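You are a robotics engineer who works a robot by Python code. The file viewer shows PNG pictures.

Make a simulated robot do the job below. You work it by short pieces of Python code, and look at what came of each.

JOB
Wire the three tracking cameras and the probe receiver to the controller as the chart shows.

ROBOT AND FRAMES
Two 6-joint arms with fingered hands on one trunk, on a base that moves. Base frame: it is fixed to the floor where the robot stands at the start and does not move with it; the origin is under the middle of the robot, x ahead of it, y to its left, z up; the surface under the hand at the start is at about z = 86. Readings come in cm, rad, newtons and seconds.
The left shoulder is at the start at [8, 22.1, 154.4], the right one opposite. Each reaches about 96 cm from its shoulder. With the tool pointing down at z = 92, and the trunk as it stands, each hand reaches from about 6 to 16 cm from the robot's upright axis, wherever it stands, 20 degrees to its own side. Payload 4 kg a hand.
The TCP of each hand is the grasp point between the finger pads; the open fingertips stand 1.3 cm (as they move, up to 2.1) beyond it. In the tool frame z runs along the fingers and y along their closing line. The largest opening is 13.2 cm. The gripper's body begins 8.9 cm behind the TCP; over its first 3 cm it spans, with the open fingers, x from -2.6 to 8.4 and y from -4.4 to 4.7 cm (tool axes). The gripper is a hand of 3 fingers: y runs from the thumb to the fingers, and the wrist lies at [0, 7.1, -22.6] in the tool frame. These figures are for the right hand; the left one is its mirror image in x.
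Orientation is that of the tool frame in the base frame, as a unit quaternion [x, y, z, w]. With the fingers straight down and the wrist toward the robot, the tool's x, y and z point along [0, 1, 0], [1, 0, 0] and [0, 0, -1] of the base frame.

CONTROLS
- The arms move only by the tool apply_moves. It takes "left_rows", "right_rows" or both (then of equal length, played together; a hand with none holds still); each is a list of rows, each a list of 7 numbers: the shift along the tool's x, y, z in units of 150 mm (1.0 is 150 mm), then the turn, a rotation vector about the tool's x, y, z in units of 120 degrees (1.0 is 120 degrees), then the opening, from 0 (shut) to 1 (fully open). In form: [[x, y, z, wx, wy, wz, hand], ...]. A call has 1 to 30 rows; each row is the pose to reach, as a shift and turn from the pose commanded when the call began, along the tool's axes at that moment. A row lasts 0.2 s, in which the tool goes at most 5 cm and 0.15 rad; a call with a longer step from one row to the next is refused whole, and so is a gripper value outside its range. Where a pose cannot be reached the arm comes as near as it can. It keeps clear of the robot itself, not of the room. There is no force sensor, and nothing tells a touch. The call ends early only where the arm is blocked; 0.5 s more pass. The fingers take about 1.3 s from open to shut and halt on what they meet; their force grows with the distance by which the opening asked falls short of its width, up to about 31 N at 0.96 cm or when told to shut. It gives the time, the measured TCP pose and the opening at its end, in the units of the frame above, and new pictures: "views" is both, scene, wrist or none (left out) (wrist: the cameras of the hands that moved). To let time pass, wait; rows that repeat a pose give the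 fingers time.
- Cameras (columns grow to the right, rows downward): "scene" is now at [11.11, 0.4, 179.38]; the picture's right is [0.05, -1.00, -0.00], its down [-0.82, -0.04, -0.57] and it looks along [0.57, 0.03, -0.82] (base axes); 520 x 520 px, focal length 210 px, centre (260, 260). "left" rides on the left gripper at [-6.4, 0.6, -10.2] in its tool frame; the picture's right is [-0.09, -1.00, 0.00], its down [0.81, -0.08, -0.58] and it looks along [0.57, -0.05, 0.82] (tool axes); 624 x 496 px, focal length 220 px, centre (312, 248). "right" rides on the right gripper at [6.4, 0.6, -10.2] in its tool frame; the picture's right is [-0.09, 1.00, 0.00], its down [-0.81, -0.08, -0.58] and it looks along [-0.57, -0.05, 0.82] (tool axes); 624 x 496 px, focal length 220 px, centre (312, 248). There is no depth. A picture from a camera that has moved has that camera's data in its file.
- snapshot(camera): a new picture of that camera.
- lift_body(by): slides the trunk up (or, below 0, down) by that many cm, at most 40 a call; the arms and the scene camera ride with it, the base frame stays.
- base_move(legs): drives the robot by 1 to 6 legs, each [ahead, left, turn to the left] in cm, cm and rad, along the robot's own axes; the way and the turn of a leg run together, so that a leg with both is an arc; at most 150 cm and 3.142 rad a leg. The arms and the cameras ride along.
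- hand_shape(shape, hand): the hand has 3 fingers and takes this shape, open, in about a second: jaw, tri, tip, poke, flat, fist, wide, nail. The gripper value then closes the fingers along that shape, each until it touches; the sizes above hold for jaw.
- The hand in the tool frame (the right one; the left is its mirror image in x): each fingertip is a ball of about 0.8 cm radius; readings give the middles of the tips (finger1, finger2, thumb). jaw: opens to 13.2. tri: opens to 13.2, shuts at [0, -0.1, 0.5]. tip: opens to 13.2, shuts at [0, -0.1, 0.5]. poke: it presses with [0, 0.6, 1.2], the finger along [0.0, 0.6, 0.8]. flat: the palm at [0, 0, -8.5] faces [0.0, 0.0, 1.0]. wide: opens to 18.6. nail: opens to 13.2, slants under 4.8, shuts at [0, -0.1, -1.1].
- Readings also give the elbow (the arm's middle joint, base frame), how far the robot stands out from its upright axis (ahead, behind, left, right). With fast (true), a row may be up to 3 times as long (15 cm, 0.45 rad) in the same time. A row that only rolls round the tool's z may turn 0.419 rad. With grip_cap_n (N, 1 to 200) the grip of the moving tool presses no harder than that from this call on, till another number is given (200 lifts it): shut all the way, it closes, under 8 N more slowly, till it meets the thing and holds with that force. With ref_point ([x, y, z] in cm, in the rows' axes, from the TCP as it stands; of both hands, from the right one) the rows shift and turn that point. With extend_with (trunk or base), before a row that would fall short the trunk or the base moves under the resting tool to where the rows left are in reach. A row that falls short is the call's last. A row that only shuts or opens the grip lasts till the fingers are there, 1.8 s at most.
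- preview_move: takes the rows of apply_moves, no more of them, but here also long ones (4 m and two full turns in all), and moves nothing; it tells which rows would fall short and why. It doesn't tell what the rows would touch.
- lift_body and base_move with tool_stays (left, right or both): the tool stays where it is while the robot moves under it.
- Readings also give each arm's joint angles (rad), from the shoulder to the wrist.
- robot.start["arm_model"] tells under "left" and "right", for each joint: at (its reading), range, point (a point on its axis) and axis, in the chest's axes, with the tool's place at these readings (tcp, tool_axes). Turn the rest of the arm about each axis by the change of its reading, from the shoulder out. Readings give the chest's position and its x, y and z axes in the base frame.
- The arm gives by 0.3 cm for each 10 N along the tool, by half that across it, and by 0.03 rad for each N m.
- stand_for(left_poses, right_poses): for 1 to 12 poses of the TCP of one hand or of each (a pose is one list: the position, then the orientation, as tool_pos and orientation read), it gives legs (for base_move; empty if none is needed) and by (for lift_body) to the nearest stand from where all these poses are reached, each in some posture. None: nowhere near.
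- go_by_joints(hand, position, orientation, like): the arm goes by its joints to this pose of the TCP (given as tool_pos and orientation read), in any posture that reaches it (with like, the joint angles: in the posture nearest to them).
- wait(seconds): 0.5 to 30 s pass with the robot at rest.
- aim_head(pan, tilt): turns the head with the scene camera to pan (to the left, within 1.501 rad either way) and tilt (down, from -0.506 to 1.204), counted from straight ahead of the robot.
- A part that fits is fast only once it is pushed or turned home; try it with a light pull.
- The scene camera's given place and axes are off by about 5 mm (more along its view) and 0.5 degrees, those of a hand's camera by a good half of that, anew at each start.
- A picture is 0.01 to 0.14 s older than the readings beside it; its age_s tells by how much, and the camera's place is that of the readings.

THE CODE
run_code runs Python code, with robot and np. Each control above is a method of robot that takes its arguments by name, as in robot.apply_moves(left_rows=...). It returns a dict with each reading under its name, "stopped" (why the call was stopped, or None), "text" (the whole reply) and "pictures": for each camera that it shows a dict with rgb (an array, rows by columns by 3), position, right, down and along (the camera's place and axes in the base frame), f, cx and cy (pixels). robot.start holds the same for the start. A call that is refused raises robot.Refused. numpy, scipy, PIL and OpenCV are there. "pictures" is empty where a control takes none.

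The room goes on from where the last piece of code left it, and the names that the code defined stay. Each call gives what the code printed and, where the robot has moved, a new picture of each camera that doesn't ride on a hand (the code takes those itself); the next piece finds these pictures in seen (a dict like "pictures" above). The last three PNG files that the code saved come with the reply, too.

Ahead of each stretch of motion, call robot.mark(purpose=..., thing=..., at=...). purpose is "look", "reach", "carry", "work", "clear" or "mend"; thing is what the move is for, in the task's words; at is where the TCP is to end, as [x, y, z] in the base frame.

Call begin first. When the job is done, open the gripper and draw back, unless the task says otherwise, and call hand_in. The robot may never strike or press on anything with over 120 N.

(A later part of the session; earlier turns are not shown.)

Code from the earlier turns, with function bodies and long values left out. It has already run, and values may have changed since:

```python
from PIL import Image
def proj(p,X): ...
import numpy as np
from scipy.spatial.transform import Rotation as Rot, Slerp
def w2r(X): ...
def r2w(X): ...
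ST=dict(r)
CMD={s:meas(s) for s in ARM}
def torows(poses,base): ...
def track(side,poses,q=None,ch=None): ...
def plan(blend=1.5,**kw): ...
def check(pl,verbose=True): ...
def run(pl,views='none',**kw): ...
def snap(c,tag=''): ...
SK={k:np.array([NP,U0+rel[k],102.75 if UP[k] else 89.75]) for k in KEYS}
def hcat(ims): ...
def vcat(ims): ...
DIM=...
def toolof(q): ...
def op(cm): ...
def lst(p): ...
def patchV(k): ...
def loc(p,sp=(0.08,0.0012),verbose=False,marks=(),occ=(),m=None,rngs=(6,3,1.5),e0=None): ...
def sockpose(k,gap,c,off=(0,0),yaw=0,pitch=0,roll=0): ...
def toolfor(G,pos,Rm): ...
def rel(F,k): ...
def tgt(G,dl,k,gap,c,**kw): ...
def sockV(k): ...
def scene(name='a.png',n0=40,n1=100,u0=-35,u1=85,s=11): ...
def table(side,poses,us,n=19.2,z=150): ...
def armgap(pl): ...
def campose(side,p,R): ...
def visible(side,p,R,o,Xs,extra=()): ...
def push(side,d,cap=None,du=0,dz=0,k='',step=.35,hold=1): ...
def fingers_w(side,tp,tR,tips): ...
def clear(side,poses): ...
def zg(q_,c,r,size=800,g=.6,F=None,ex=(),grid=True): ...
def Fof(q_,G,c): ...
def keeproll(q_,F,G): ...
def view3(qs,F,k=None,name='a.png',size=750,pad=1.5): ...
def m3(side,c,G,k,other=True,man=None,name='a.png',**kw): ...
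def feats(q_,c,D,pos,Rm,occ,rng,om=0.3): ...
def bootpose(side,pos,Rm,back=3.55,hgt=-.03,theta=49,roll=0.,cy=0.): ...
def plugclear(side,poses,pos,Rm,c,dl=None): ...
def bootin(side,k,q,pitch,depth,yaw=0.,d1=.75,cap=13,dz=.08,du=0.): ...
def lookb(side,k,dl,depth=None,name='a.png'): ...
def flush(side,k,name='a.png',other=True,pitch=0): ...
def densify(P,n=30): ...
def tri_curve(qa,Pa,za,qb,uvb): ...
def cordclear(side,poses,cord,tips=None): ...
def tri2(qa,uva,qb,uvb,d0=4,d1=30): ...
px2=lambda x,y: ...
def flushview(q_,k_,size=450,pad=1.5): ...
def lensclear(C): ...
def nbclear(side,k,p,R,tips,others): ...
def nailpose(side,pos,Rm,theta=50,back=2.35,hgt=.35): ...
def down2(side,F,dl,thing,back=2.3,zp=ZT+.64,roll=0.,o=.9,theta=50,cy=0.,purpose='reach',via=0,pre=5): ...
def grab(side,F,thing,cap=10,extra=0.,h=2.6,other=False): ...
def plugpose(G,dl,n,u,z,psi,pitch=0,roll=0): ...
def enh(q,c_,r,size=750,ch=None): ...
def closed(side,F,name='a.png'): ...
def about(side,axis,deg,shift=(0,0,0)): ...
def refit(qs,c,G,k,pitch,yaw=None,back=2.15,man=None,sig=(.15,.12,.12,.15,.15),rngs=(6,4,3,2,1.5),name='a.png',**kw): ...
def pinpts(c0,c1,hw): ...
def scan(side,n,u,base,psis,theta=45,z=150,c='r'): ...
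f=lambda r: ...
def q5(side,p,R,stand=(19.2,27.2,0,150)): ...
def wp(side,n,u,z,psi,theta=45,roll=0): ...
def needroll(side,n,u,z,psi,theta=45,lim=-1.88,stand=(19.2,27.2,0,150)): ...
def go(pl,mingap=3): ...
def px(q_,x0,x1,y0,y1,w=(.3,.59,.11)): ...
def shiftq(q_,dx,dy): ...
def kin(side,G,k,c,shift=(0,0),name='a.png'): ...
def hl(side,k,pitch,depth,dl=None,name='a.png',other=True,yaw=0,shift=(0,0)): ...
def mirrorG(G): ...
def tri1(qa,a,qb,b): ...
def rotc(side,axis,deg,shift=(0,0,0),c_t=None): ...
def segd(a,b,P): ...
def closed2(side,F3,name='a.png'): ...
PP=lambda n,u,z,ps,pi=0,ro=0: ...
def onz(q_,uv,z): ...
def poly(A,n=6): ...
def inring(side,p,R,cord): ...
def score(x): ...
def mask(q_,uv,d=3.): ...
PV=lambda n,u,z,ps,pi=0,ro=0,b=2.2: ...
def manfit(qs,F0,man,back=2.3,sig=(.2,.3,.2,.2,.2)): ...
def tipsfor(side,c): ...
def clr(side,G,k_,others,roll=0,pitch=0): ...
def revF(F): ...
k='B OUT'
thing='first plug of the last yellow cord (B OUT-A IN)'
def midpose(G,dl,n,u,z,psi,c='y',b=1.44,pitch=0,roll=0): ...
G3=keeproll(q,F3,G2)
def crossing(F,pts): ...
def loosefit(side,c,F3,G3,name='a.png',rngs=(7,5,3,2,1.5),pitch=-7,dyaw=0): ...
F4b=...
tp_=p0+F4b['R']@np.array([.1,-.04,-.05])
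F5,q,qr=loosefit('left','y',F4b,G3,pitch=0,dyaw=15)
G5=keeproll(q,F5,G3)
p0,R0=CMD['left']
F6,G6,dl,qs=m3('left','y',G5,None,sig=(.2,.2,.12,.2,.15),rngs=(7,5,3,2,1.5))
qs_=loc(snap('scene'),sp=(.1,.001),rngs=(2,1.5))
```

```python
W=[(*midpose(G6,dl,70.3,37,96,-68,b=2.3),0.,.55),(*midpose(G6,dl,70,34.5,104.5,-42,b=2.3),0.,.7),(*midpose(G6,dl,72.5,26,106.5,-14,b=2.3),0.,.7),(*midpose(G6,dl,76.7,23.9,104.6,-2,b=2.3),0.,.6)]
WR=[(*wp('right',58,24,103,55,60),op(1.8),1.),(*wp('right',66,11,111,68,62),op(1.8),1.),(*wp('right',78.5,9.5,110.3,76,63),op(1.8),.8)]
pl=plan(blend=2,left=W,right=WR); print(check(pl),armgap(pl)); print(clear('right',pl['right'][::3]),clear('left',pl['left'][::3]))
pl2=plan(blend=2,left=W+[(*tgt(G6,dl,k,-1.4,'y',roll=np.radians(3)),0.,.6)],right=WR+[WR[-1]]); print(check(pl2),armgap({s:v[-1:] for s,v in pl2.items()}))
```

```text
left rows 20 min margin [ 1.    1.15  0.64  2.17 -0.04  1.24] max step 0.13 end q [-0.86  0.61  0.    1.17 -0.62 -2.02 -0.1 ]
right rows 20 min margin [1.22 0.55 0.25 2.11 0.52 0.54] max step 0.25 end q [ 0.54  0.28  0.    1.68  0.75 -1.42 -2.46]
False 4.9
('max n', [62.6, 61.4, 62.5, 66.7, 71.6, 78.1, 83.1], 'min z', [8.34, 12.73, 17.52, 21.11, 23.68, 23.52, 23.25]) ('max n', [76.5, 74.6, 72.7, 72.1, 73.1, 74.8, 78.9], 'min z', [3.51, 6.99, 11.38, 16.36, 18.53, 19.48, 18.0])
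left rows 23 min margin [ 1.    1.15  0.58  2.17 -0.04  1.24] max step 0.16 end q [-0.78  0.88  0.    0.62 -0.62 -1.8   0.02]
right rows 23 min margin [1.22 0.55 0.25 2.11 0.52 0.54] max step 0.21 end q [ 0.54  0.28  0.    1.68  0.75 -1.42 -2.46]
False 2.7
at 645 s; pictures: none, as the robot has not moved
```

```python
W=[(*midpose(G6,dl,70.3,37,96,-68,b=2.3),0.,.55),(*midpose(G6,dl,70.3,34.5,104.3,-46,b=2.3,pitch=5),0.,.7),(*midpose(G6,dl,73.2,26.5,106,-20,b=2.3,pitch=10),0.,.7),(*midpose(G6,dl,77,24,104.3,-5,b=2.3,pitch=6),0.,.6)]
WR=[(*wp('right',58,23,103,55,60),op(1.8),1.),(*wp('right',66,9,111,68,62),op(1.8),1.),(*wp('right',79.5,7,110.3,80,63),op(1.8),.8)]
pl=plan(blend=2,left=W,right=WR); print(check(pl),armgap(pl)); print(clear('right',pl['right'][::3]),clear('left',pl['left'][::3]))
pl2=plan(blend=2,left=W+[(*tgt(G6,dl,k,-1.4,'y',roll=np.radians(3)),0.,.6)],right=WR+[WR[-1]]); print(check(pl2),armgap({s:v[-1:] for s,v in pl2.items()}))
pe,Re=tgt(G6,dl,k,1.,'y',roll=np.radians(3)); pos,Rm=sockpose(k,1.,'y')
print(visible('right',*WR[-1][:2],1.8,[pos,pos+Rm[:,0]*1.36,r2w(SK[k]),pos-Rm[:,0]*1.2],extra=fingers_w('left',pe,Re,ST['left_fingertips'])), w2r(campose('right',*WR[-1][:2])['position']))
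```

```text
left rows 19 min margin [0.99 1.15 0.63 2.13 0.08 1.24] max step 0.12 end q [-0.87  0.55  0.    1.23 -0.69 -1.93 -0.09]
right rows 19 min margin [1.17 0.55 0.25 2.06 0.49 0.44] max step 0.27 end q [ 0.58  0.37  0.    1.55  0.8  -1.45 -2.56]
True 5.0
('max n', [62.5, 61.3, 63.0, 67.6, 73.5, 81.0, 84.9], 'min z', [8.42, 13.2, 18.04, 21.86, 23.79, 23.42, 23.23]) ('max n', [76.5, 74.5, 72.6, 72.5, 74.2, 76.7, 79.2], 'min z', [3.55, 7.26, 12.07, 17.2, 18.33, 18.22, 17.29])
left rows 22 min margin [0.99 1.15 0.58 2.13 0.09 1.24] max step 0.2 end q [-0.78  0.88  0.    0.62 -0.62 -1.8   0.02]
right rows 22 min margin [1.17 0.55 0.25 2.06 0.49 0.44] max step 0.24 end q [ 0.58  0.37  0.    1.55  0.8  -1.45 -2.56]
True 4.9
([[311.0, 169.0], [303.0, 175.0], [297.0, 179.0], [319.0, 164.0]], [-0.2, 9.0, 15.8, -5.6]) [ 73.947  -2.788 109.847]
at 645 s; pictures: none, as the robot has not moved
```

```python
WR[-1]=(*wp('right',78.5,7,110.3,78,63),op(1.8),.8)
pl=plan(blend=2,left=W,right=WR); print(clear('right',pl['right'][-1:]))
robot.mark(purpose='carry',thing=thing,at=lst(tgt(G6,dl,k,.4,'y')[0]))
if go(pl):
    F7,G7,dl,qs=m3('left','y',G6,k,sig=(.2,.15,.12,.2,.2),rngs=(7,5,3,2,1.5))
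    hcat([Image.fromarray(qs[0]['rgb']),Image.fromarray(qs[1]['rgb'])]).save('b.png'); qs_=scene('c.png',45,100,15,85,13)
```

```text
('max n', [83.7], 'min z', [23.23])
left rows 19 min margin [0.99 1.15 0.63 2.13 0.08 1.24] max step 0.12 end q [-0.87  0.55  0.    1.23 -0.69 -1.93 -0.09]
right rows 19 min margin [1.17 0.55 0.26 2.07 0.49 0.47] max step 0.25 end q [ 0.59  0.34  0.    1.61  0.79 -1.45 -2.53]
arm gap 4.9
right hand would fall short: row 5, 6, 7, 8, 9, 10, 11, 12, 13, 14, 15, 16, 17, 18, 19 (row 5: the arm would meet the robot's body; short by 0.5 cm and 0.0 rad; another posture of the arm reaches the last pose; with extend_with the robot looks for a place from which the rows are in reach)
left fingertips at the last pose, as now bent (base frame): [[80.0, 3.4, 104.2], [81.3, 5.3, 105.5], [80.3, 5.7, 104.3]]
right fingertips at the last pose, as now bent (base frame): [[75.9, -11.9, 110.7], [77.2, -11.6, 112.6], [78.9, -14.1, 110.3]]
at 645 s; pictures: scene
```

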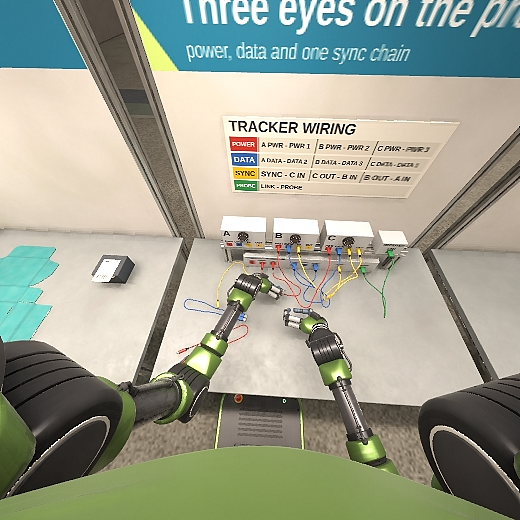

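```python
WR=[(*wp('right',62.5,24,102,55,60),op(1.8),1.),(*wp('right',69,10,110,68,62),op(1.8),1.),(*wp('right',78.5,7,110.3,78,63),op(1.8),.8)]
pl=plan(blend=2,left=W,right=WR); print(clear('right',pl['right'][::3]))
robot.mark(purpose='carry',thing=thing,at=lst(tgt(G6,dl,k,.4,'y')[0]))
if go(pl):
    F7,G7,dl,qs=m3('left','y',G6,k,sig=(.2,.15,.12,.2,.2),rngs=(7,5,3,2,1.5))
    hcat([Image.fromarray(qs[0]['rgb']),Image.fromarray(qs[1]['rgb'])]).save('b.png'); qs_=scene('c.png',45,100,15,85,13)
```

```text
('max n', [62.7, 64.1, 66.8, 70.3, 74.5, 80.7, 83.7], 'min z', [8.32, 12.19, 16.62, 20.11, 22.78, 23.15, 23.23])
left rows 19 min margin [0.99 1.15 0.63 2.13 0.08 1.24] max step 0.12 end q [-0.87  0.55  0.    1.23 -0.69 -1.93 -0.09]
right rows 19 min margin [1.24 0.61 0.35 2.07 0.55 0.47] max step 0.22 end q [ 0.59  0.34  0.    1.61  0.79 -1.45 -2.53]
arm gap 4.7
right hand would fall short: row 7, 8, 9, 10, 11, 12, 13, 14, 15, 16, 17, 18, 19 (row 7: the arm would meet the robot's body; short by 2.1 cm and 0.035 rad; another posture of the arm reaches the last pose; with extend_with the robot looks for a place from which the rows are in reach)
left fingertips at the last pose, as now bent (base frame): [[80.0, 3.4, 104.2], [81.3, 5.3, 105.5], [80.3, 5.7, 104.3]]
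right fingertips at the last pose, as now bent (base frame): [[75.9, -11.9, 110.7], [77.2, -11.6, 112.6], [78.9, -14.1, 110.3]]
at 645 s; pictures: scene
```

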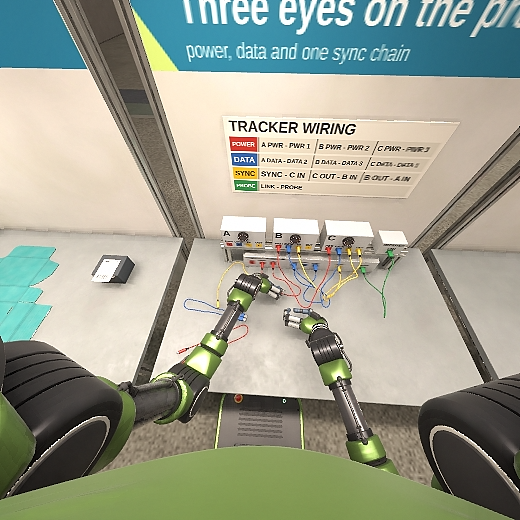

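```python
def pv(pl):
    t=robot.preview_move(**{s+'_rows':torows(pl[s][:30],CMD[s]) for s in pl})['text']; return t.split('\n')[0][:170]
print(np.array(track('right',pl['right'])).round(2)[2:10])
print(pv({'right':pl['right']}))
for WR in ([(*wp('right',63,20,97,55,60),op(1.8),1.),(*wp('right',70,6,106,68,62),op(1.8),1.),(*wp('right',78.5,7,110.3,78,63),op(1.8),.8)],
           [(*wp('right',67,24,103,50,62),op(1.8),1.),(*wp('right',73,12,109,60,63),op(1.8),1.),(*wp('right',78.5,7,110.3,78,63),op(1.8),.8)]):
    p_=plan(blend=2,left=W,right=WR); print(check(p_),armgap(p_),pv(p_),'|',pv({'right':p_['right']}))
```

```text
[[-0.08 -0.54  0.    2.13 -0.11 -0.71 -1.46]
 [ 0.04 -0.52  0.    2.17  0.06 -0.77 -1.68]
 [ 0.15 -0.49  0.    2.2   0.21 -0.85 -1.87]
 [ 0.25 -0.45  0.    2.22  0.33 -0.94 -2.01]
 [ 0.34 -0.39  0.    2.22  0.42 -1.04 -2.12]
 [ 0.42 -0.32  0.    2.2   0.49 -1.13 -2.21]
 [ 0.49 -0.25  0.    2.18  0.55 -1.22 -2.27]
 [ 0.55 -0.18  0.    2.15  0.61 -1.29 -2.32]]
right hand would fall short: row 7, 8, 9, 10, 11, 12, 13, 14, 15, 16, 17, 18, 19 (row 7: the arm would meet the robot's body; short by 2.1 cm and 0.035 rad; another postu
left rows 19 min margin [0.99 1.15 0.63 2.13 0.08 1.24] max step 0.12 end q [-0.87  0.55  0.    1.23 -0.69 -1.93 -0.09]
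right rows 19 min margin [1.18 0.61 0.49 2.07 0.56 0.47] max step 0.3 end q [ 0.59  0.34  0.    1.61  0.79 -1.45 -2.53]
True 4.8 right hand would fall short: row 6, 7, 8, 9, 10, 11, 12, 13, 14, 15, 16, 17, 18, 19 (row 6: the arm would meet the robot's body; short by 2.8 cm and 0.035 rad; another po | right hand would fall short: row 6, 7, 8, 9, 10, 11, 12, 13, 14, 15, 16, 17, 18, 19 (row 6: the arm would meet the robot's body; short by 2.8 cm and 0.035 rad; another po
left rows 19 min margin [0.99 1.15 0.63 2.13 0.08 1.24] max step 0.12 end q [-0.87  0.55  0.    1.23 -0.69 -1.93 -0.09]
right rows 19 min margin [1.28 0.61 0.39 2.07 0.56 0.47] max step 0.14 end q [ 0.59  0.34  0.    1.61  0.79 -1.45 -2.53]
True 4.2 every row is in reach | every row is in reach
at 645 s; pictures: scene
```

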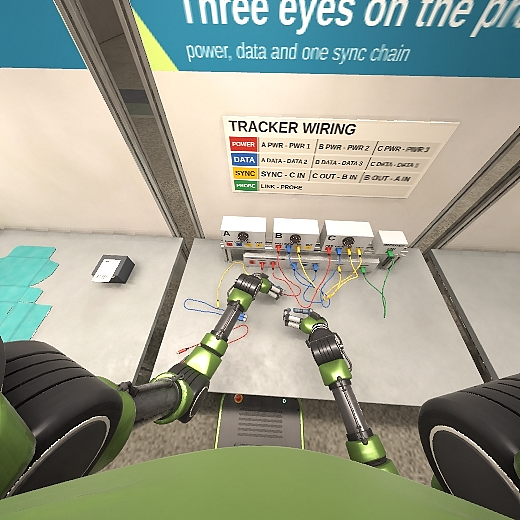

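```python
pl=p_
robot.mark(purpose='carry',thing=thing,at=lst(tgt(G6,dl,k,.4,'y')[0]))
if go(pl):
    F7,G7,dl,qs=m3('left','y',G6,k,sig=(.2,.15,.12,.2,.2),rngs=(7,5,3,2,1.5))
    hcat([Image.fromarray(qs[0]['rgb']),Image.fromarray(qs[1]['rgb'])]).save('b.png'); qs_=scene('c.png',45,100,15,85,13)
```

```text
left rows 19 min margin [0.99 1.15 0.63 2.13 0.08 1.24] max step 0.12 end q [-0.87  0.55  0.    1.23 -0.69 -1.93 -0.09]
right rows 19 min margin [1.28 0.61 0.39 2.07 0.56 0.47] max step 0.14 end q [ 0.59  0.34  0.    1.61  0.79 -1.45 -2.53]
arm gap 4.2
left t 650.1 rig [ 77.9   24.56 103.87] err [ 0.24 -0.12  0.  ] rot [ 0.32 -0.09 -0.01] open 0.03
right t 650.1 rig [ 78.76   7.58 110.62] err [-0.24 -0.26  0.19] rot [ 0.18 -0.01 -0.08] open 1.79
pivot shift [ 0.11  0.02 -0.04] yaw,pitch [-6.1  8.8] tip sd [0.025 0.03  0.017] n [60, 29] rms 0.36
tip-socket [-5.74 -0.27  1.87] ypr [-6.1  8.8 -0. ] | if unmoved in hand [-5.81 -0.21  1.72]
front face from pinch [ 2.46 -0.53  0.31] yaw,pitch,roll [-7.1  5.8  4.4] tips rel [[-2.25, -1.03, -0.06], [-1.46, 1.12, 1.17], [-2.72, 1.23, 0.06]]
true-cmd [ 0.15 -0.08 -0.05] tips [[-1.18, 1.09, -1.0], [1.23, 0.17, -1.31], [-0.05, -0.86, -1.32]]
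at 650 s; pictures: scene, a.png, b.png, c.png
```

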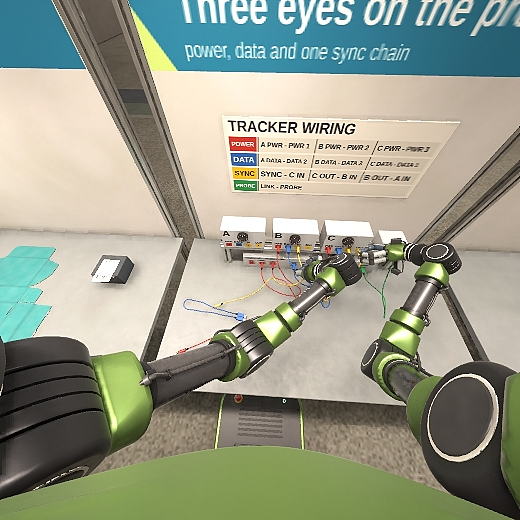

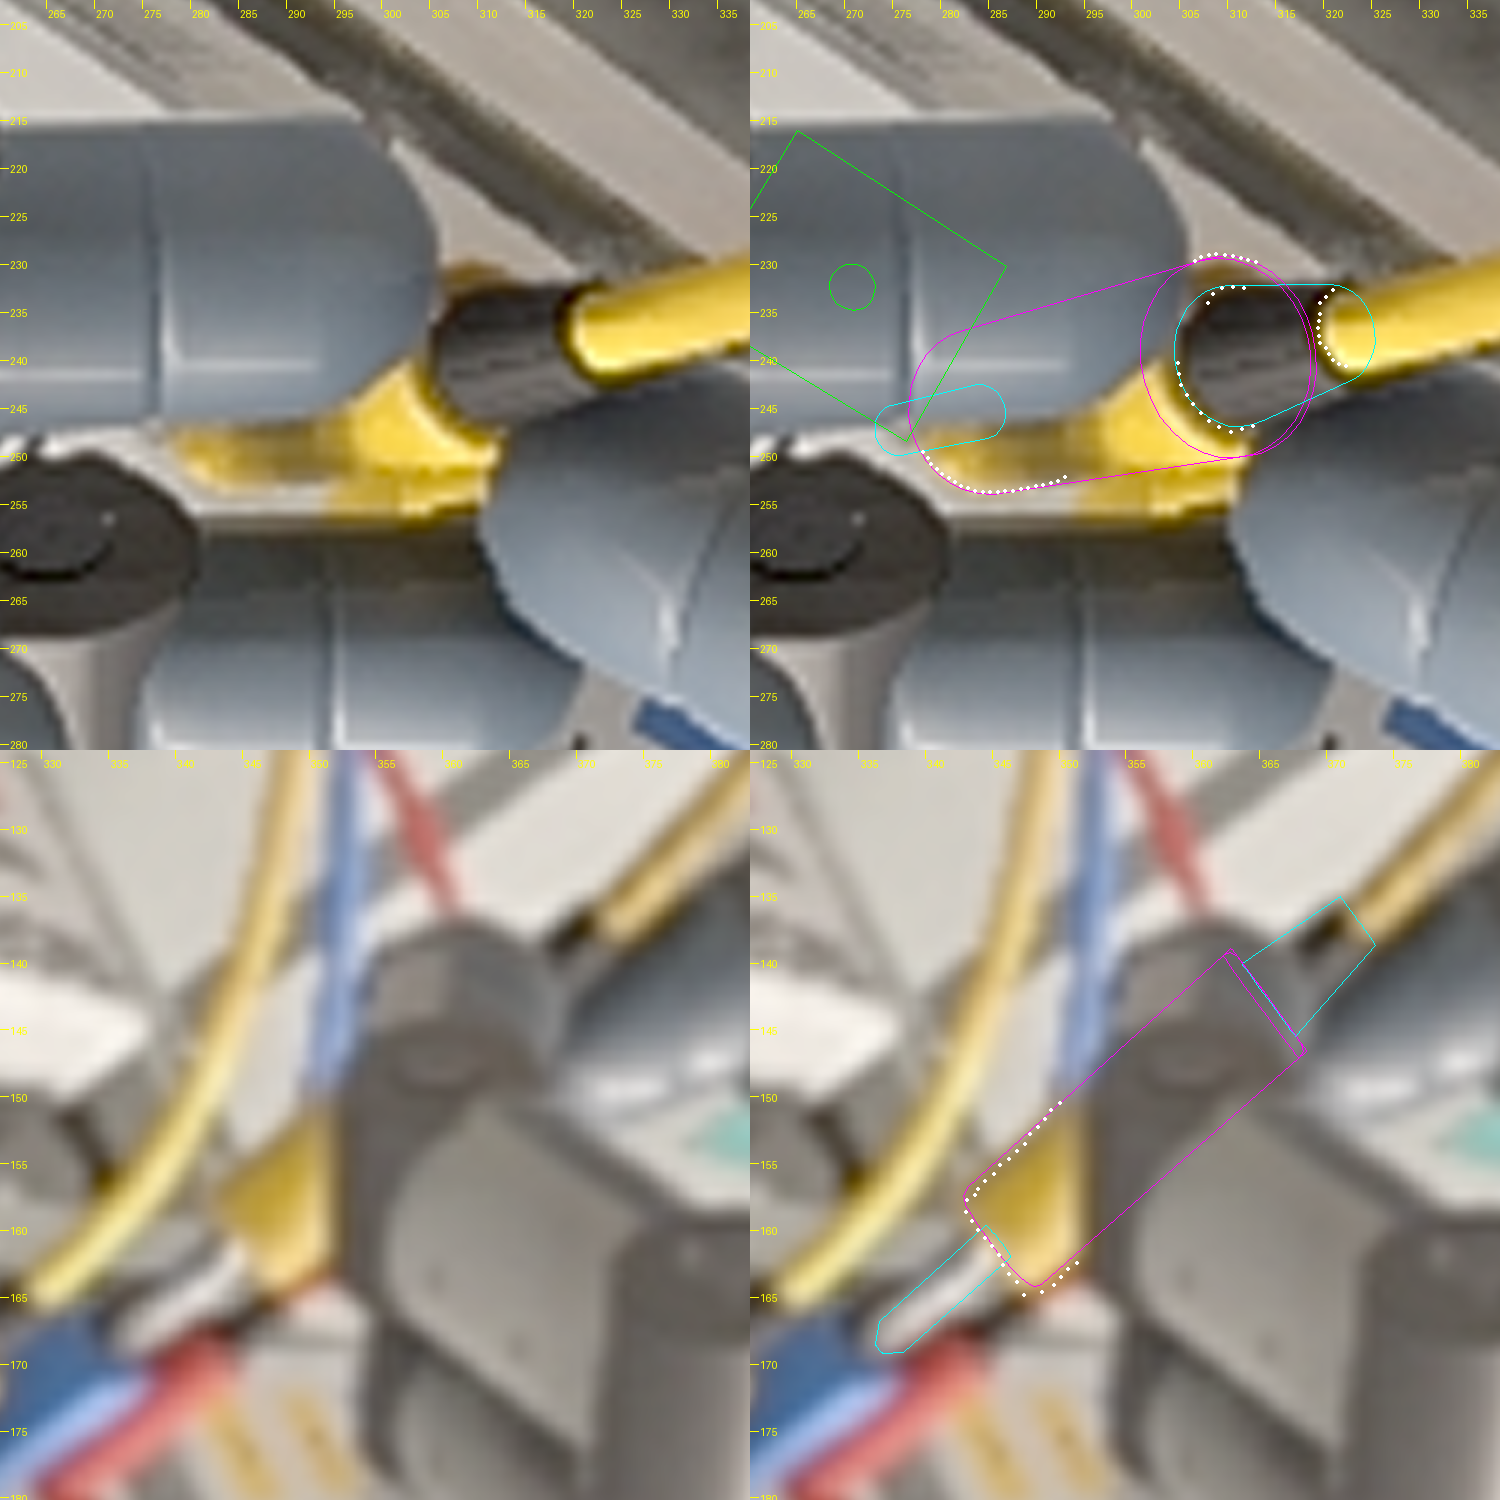

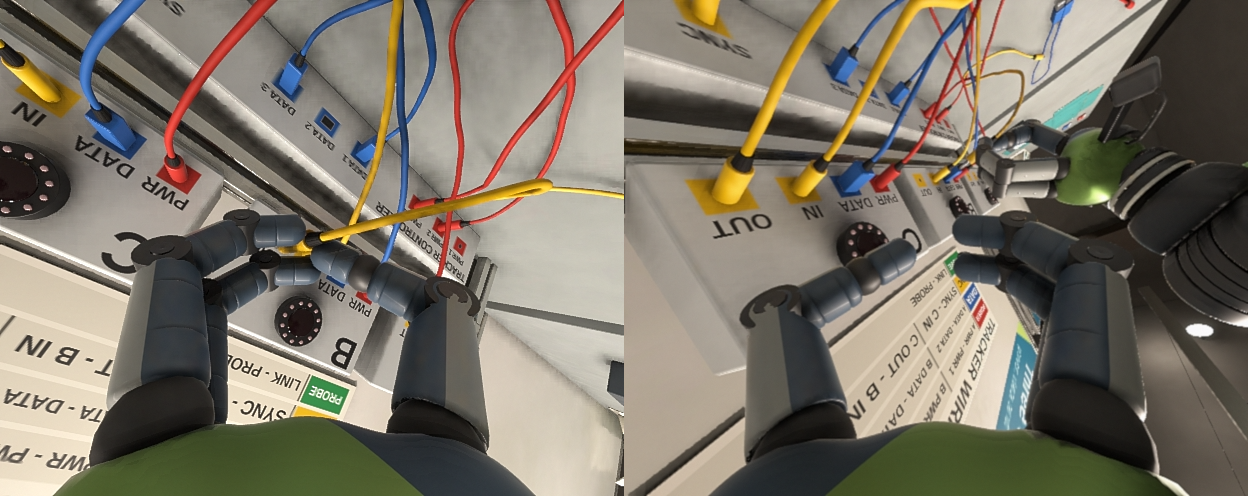

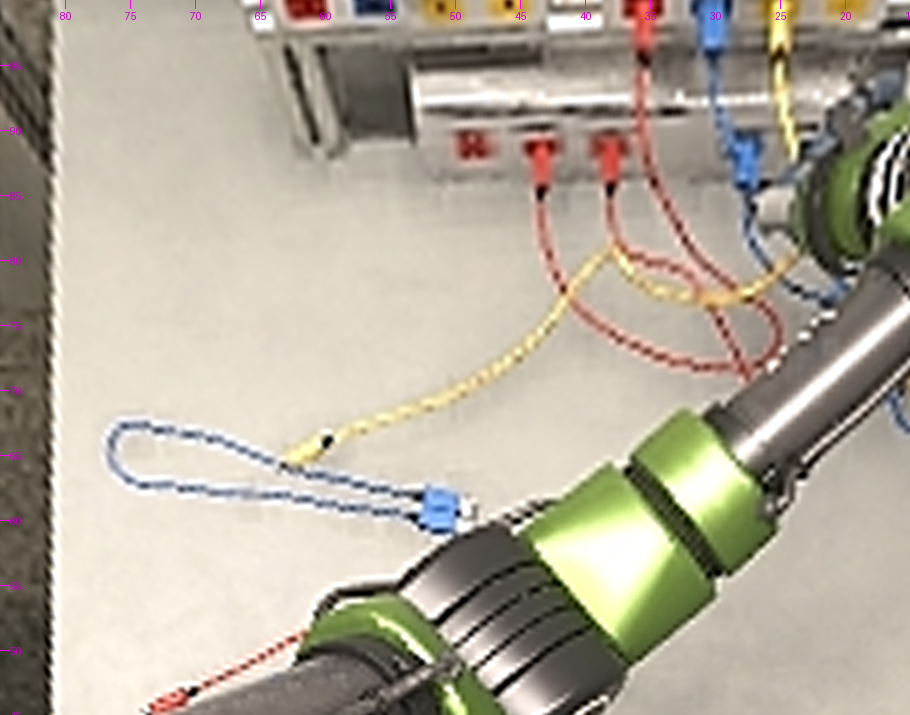

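```python
RO=np.radians(3)
a1=tgt(G7,dl,k,2.2,'y',roll=RO,off=(0,.35)); a2=tgt(G7,dl,k,.6,'y',roll=RO)
pl=plan(blend=.7,left=[(*a1,0.,.6),(*a2,0.,.35)])
robot.mark(purpose='carry',thing=thing,at=lst(a2[0]))
if go(pl):
    F8,G8,dl,qs=m3('left','y',G7,k,sig=(.15,.1,.1,.1,.12),rngs=(4,3,2,1.5))
```

```text
left rows 5 min margin [1.01 1.34 0.7  2.19 0.05 2.92] max step 0.15 end q [-0.79  0.83  0.    0.74 -0.59 -1.89 -0.01]
arm gap 5.0
left t 651.6 rig [ 82.7   24.56 102.43] err [ 0.07 -0.09 -0.06] rot [ 0.16 -0.13  0.01] open 0.03
pivot shift [-0.01 -0.05  0.03] yaw,pitch [-4.7  3.7] tip sd [0.075 0.049 0.028] n [68, 0] rms 0.52
tip-socket [-0.63 -0.36  0.32] ypr [-4.7  3.7  0. ] | if unmoved in hand [-0.6  -0.01  0.06]
front face from pinch [ 2.39 -0.77  0.48] yaw,pitch,roll [-11.8   9.3   5. ] tips rel [[-2.17, -0.96, -0.15], [-1.47, 1.19, 1.13], [-2.8, 1.24, 0.11]]
true-cmd [ 0.15 -0.08 -0.  ] tips [[-1.18, 1.09, -1.0], [1.23, 0.17, -1.31], [-0.05, -0.86, -1.32]]
at 652 s; pictures: scene, a.png
```

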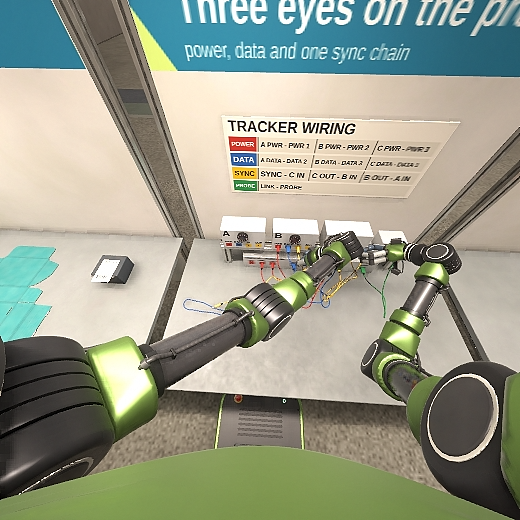

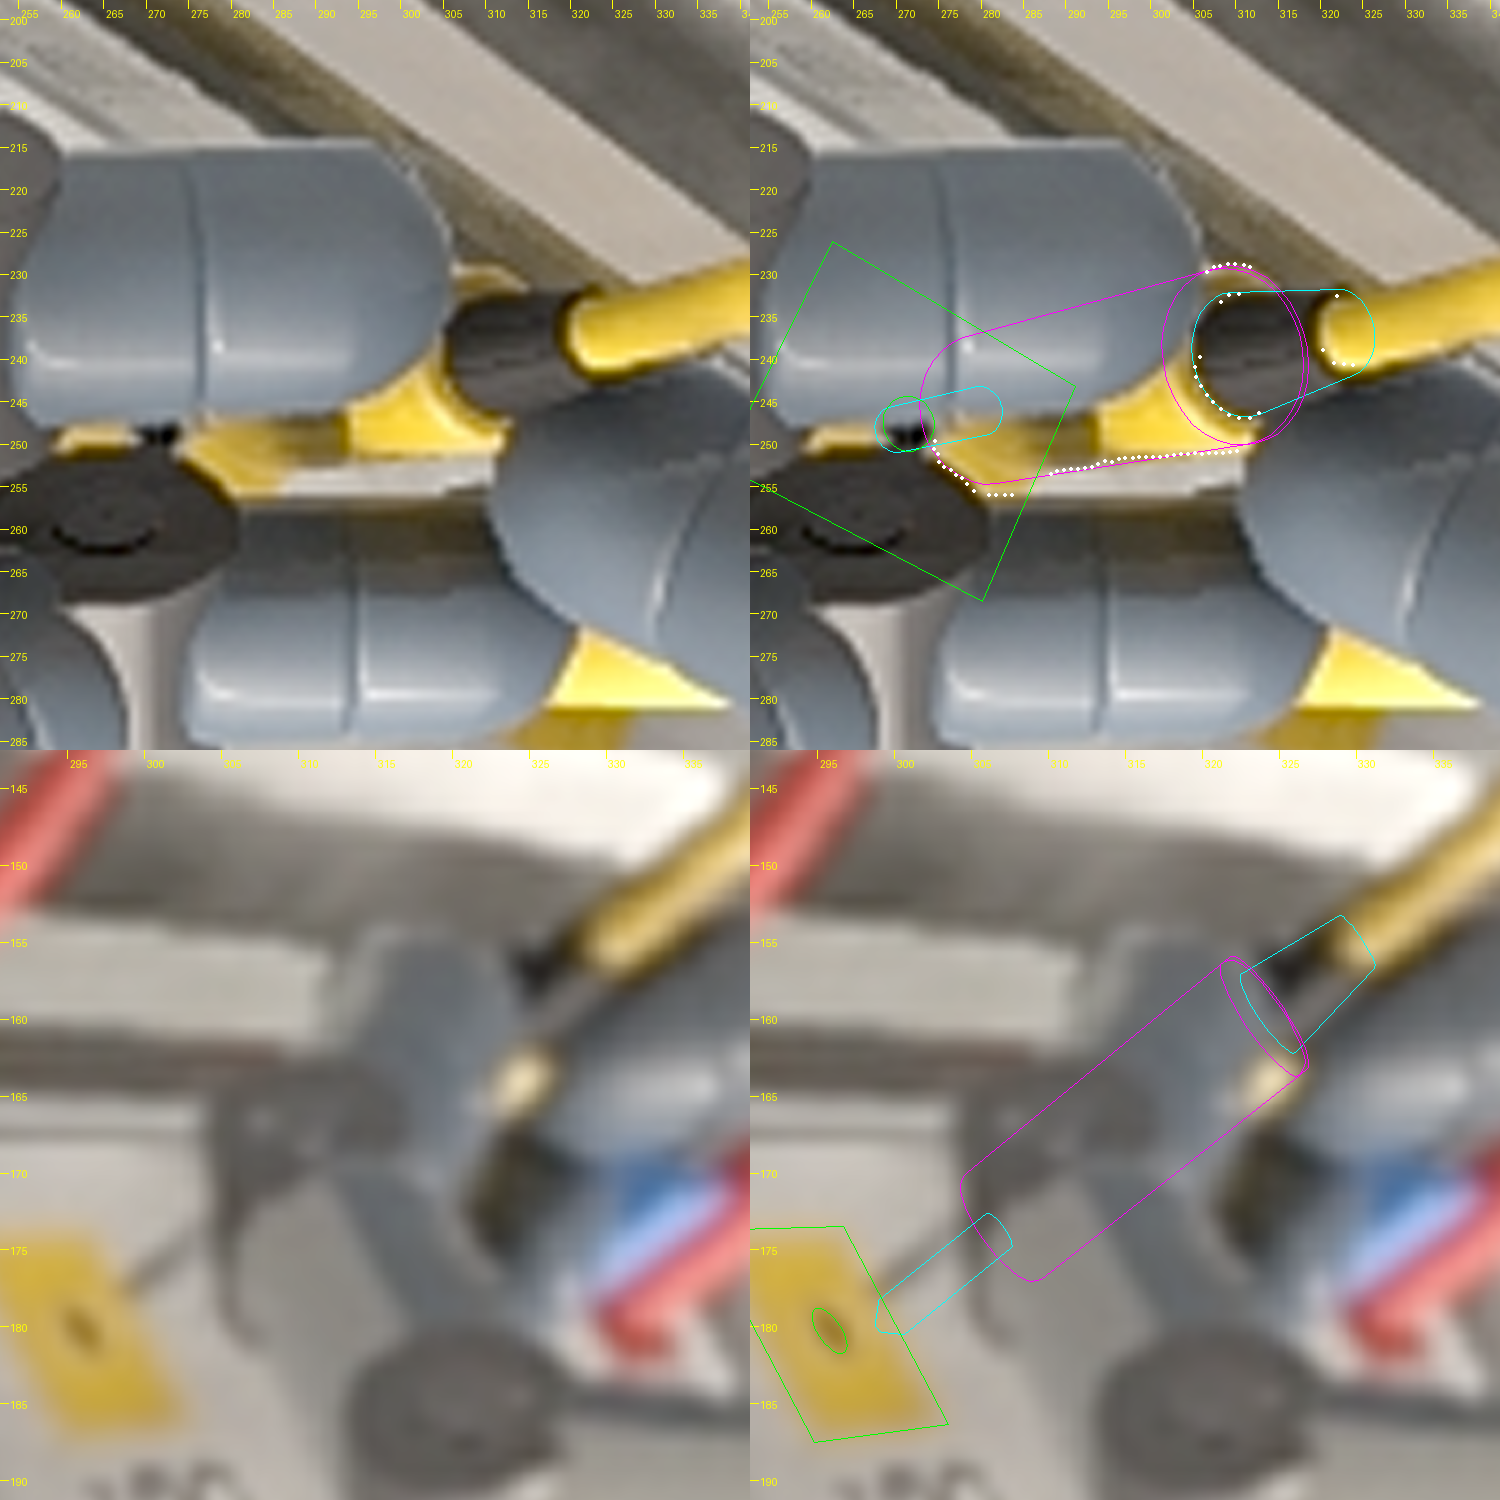

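```python
F=Fof(qs[0],G7,'y'); F['E']=[np.zeros((0,2))]*2; print(*rel(F,k))
vcat([hcat([zg(qs[0],(298,243),32,750),zg(qs[0],(298,243),32,750,F=F,ex=[sockV(k)])]),hcat([zg(qs[1],(301,177),10,750,g=1),zg(qs[1],(301,177),10,750,g=1,F=F,ex=[sockV(k),patchV(k)])])]).save('a.png')
px(qs[1],294,307,171,184,w=(0,0,1))
print(proj(qs[1],np.array([F['pos']+F['R'][:,0]*1.36,F['pos']+F['R'][:,0]*.4,r2w(SK[k])])))
```

```text
tip-socket [-0.6  -0.01  0.06] ypr [-0.1  0.1  3. ]
     294.5 295.5 296.5 297.5 298.5 299.5 300.5 301.5 302.5 303.5 304.5 305.5 306.5
171.5   147   144   146   146   144   141   139   137   137   118    70    36    38
172.5   135   135   138   140   142   139   136   135   132   112    65    37    43
173.5   107   110   117   131   138   139   140   133   114    94    58    39    57
174.5    66    70    87   114   130   137   131   111    96    93    63    48    75
175.5    38    44    61    95   120   115    96    85    96   103    72    54    79
176.5    29    31    45    72    91    80    75    91   114   122    88    65    83
177.5    31    36    43    55    59    65    93   117   132   129    97    71    89
178.5    37    37    50    54    62    82   113   132   137   128    99    69    89
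179.5    40    20    34    54    63    83   111   126   131   126   113    76    82
180.5    47    25    18    47    56    70    97   119   130   131   129    98    78
181.5    48    44    29    40    43    52    81   110   125   133   132   124   101
182.5    41    43    39    36    35    39    64    94   115   126   128   129   126
183.5    38    32    32    28    26    31    47    75   104   118   125   125   127
[[299.17  178.265]
 [304.513 174.309]
 [295.781 180.252]]
at 652 s; pictures: a.png
```

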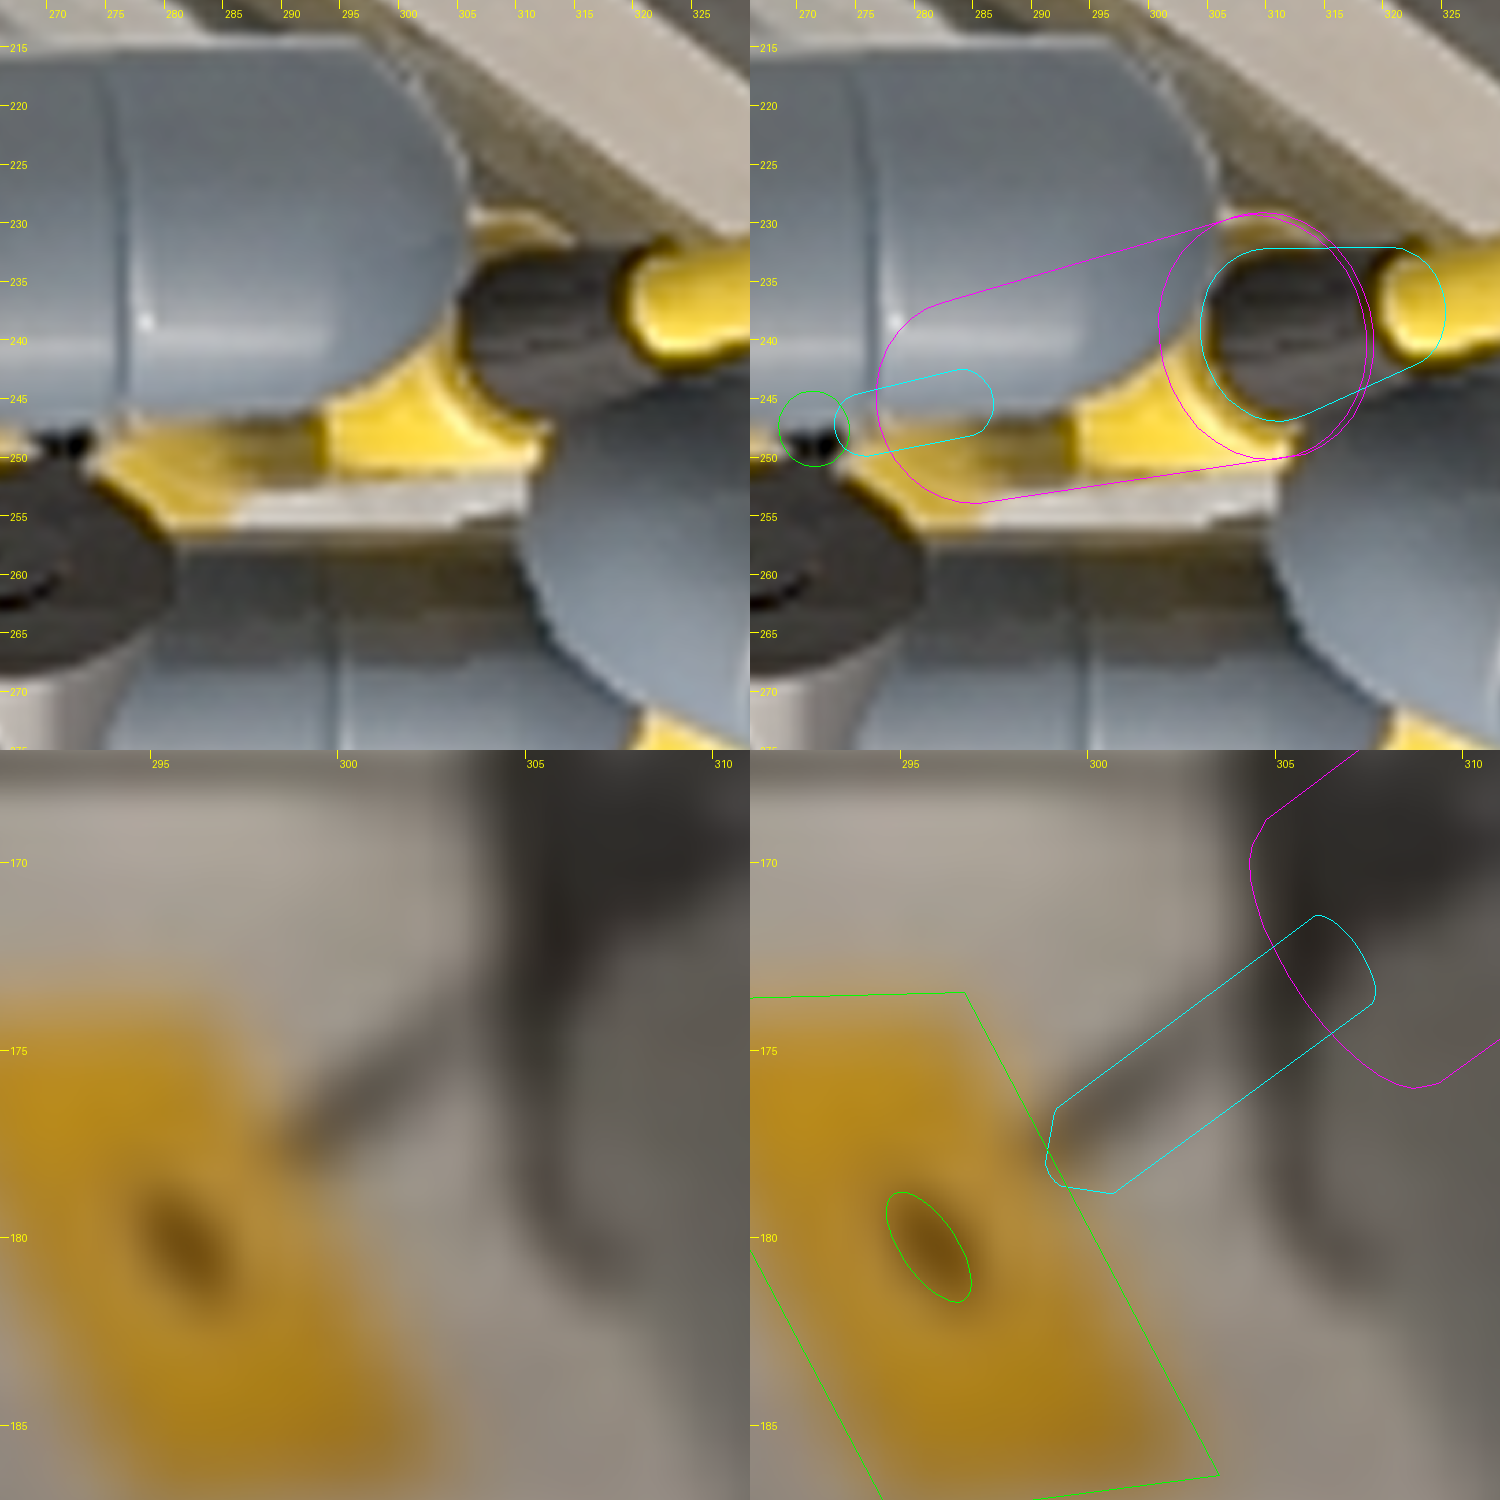

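```python
push('left',1.05,cap=9,du=.03,dz=-.03,k=k)
F,dl2,qs=kin('left',G7,k,'y'); print('lag',w2r(dl2[0]-dl[0]).round(2))
```

```text
left t 652.7 rig [ 83.57  24.67 102.3 ] err [-0.11 -0.01 -0.16] rot [ 0.15 -0.31 -0.1 ] open 0.03
tip-socket [ 0.24  0.01 -0.08] ypr [-0.1  0.1  3. ] true-cmd [-0.06 -0.09 -0.11] [[-1.17, 1.13, -1.14], [1.23, 0.17, -1.31], [-0.05, -0.86, -1.32]]
lag [-0.21 -0.01 -0.1 ]
at 653 s; pictures: scene, a.png
```

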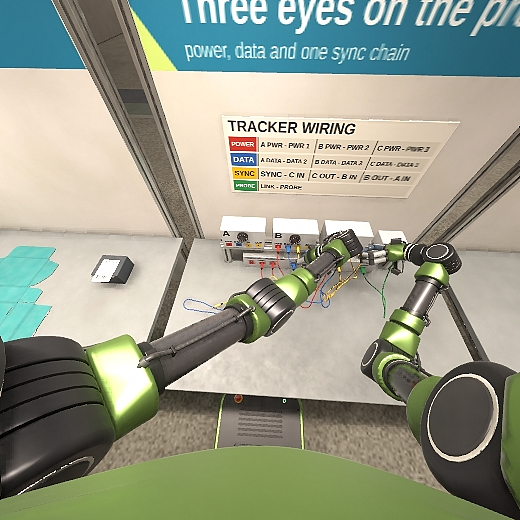

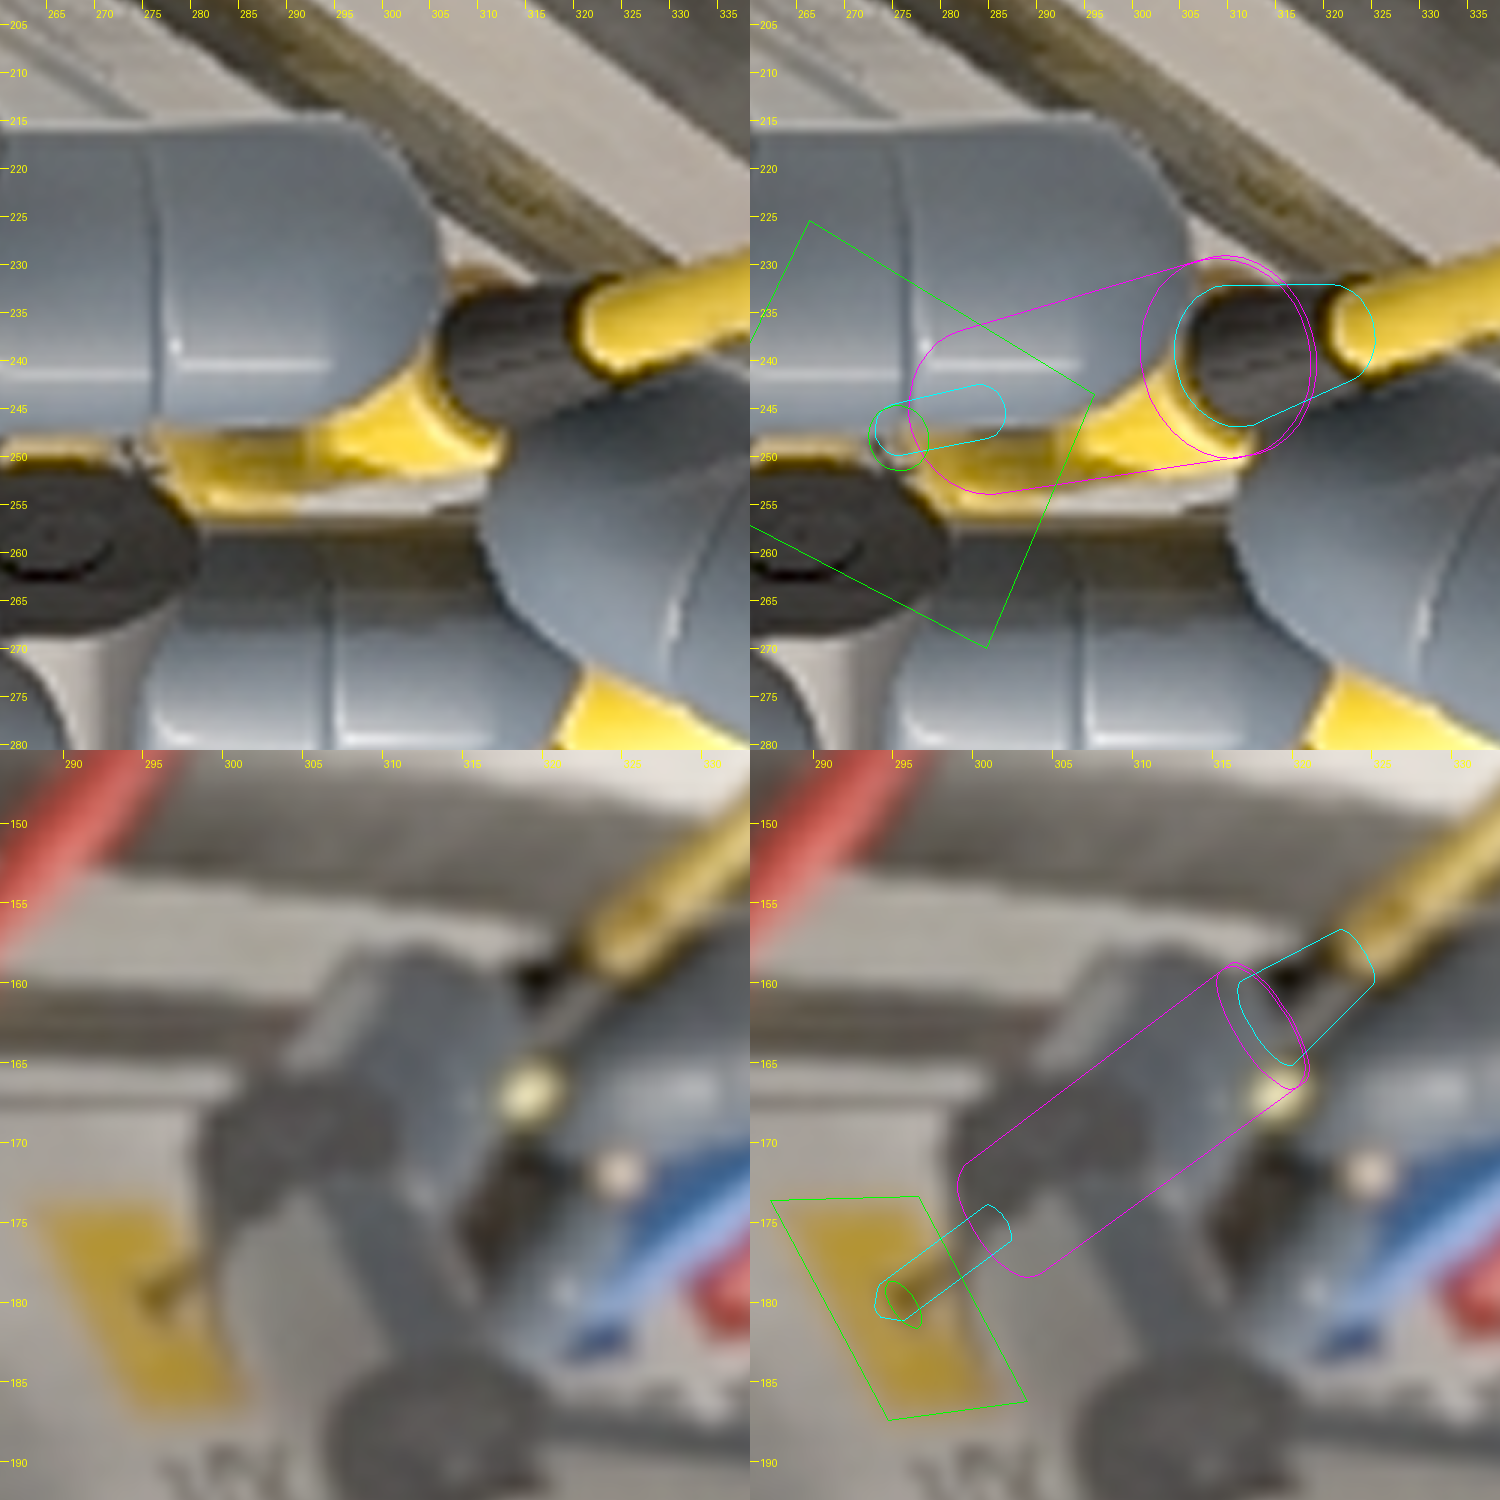

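```python
push('left',.75,cap=10,du=-.03,dz=.1,k=k)
F,dl2,qs=kin('left',G7,k,'y'); print('lag',w2r(dl2[0]-dl[0]).round(2))
tp,tR=toolof(qs[0]); print(nbclear('left',k,tp,tR,ST['left_fingertips'],['B IN']))
```

```text
left t 653.7 rig [ 84.27  24.38 102.46] err [-0.16 -0.28 -0.1 ] rot [ 0.38 -0.18 -0.16] open 0.01
tip-socket [ 0.9  -0.17  0.03] ypr [-0.2  0.   3. ] true-cmd [-0.15 -0.24 -0.09] [[-1.17, 1.13, -1.14], [1.23, 0.17, -1.31], [-0.05, -0.86, -1.32]]
lag [-0.3  -0.15 -0.09]
({'B IN': [1.09, 0.68]}, 'panel', 0.34, 'lens', 4.06)
at 654 s; pictures: scene, a.png
```

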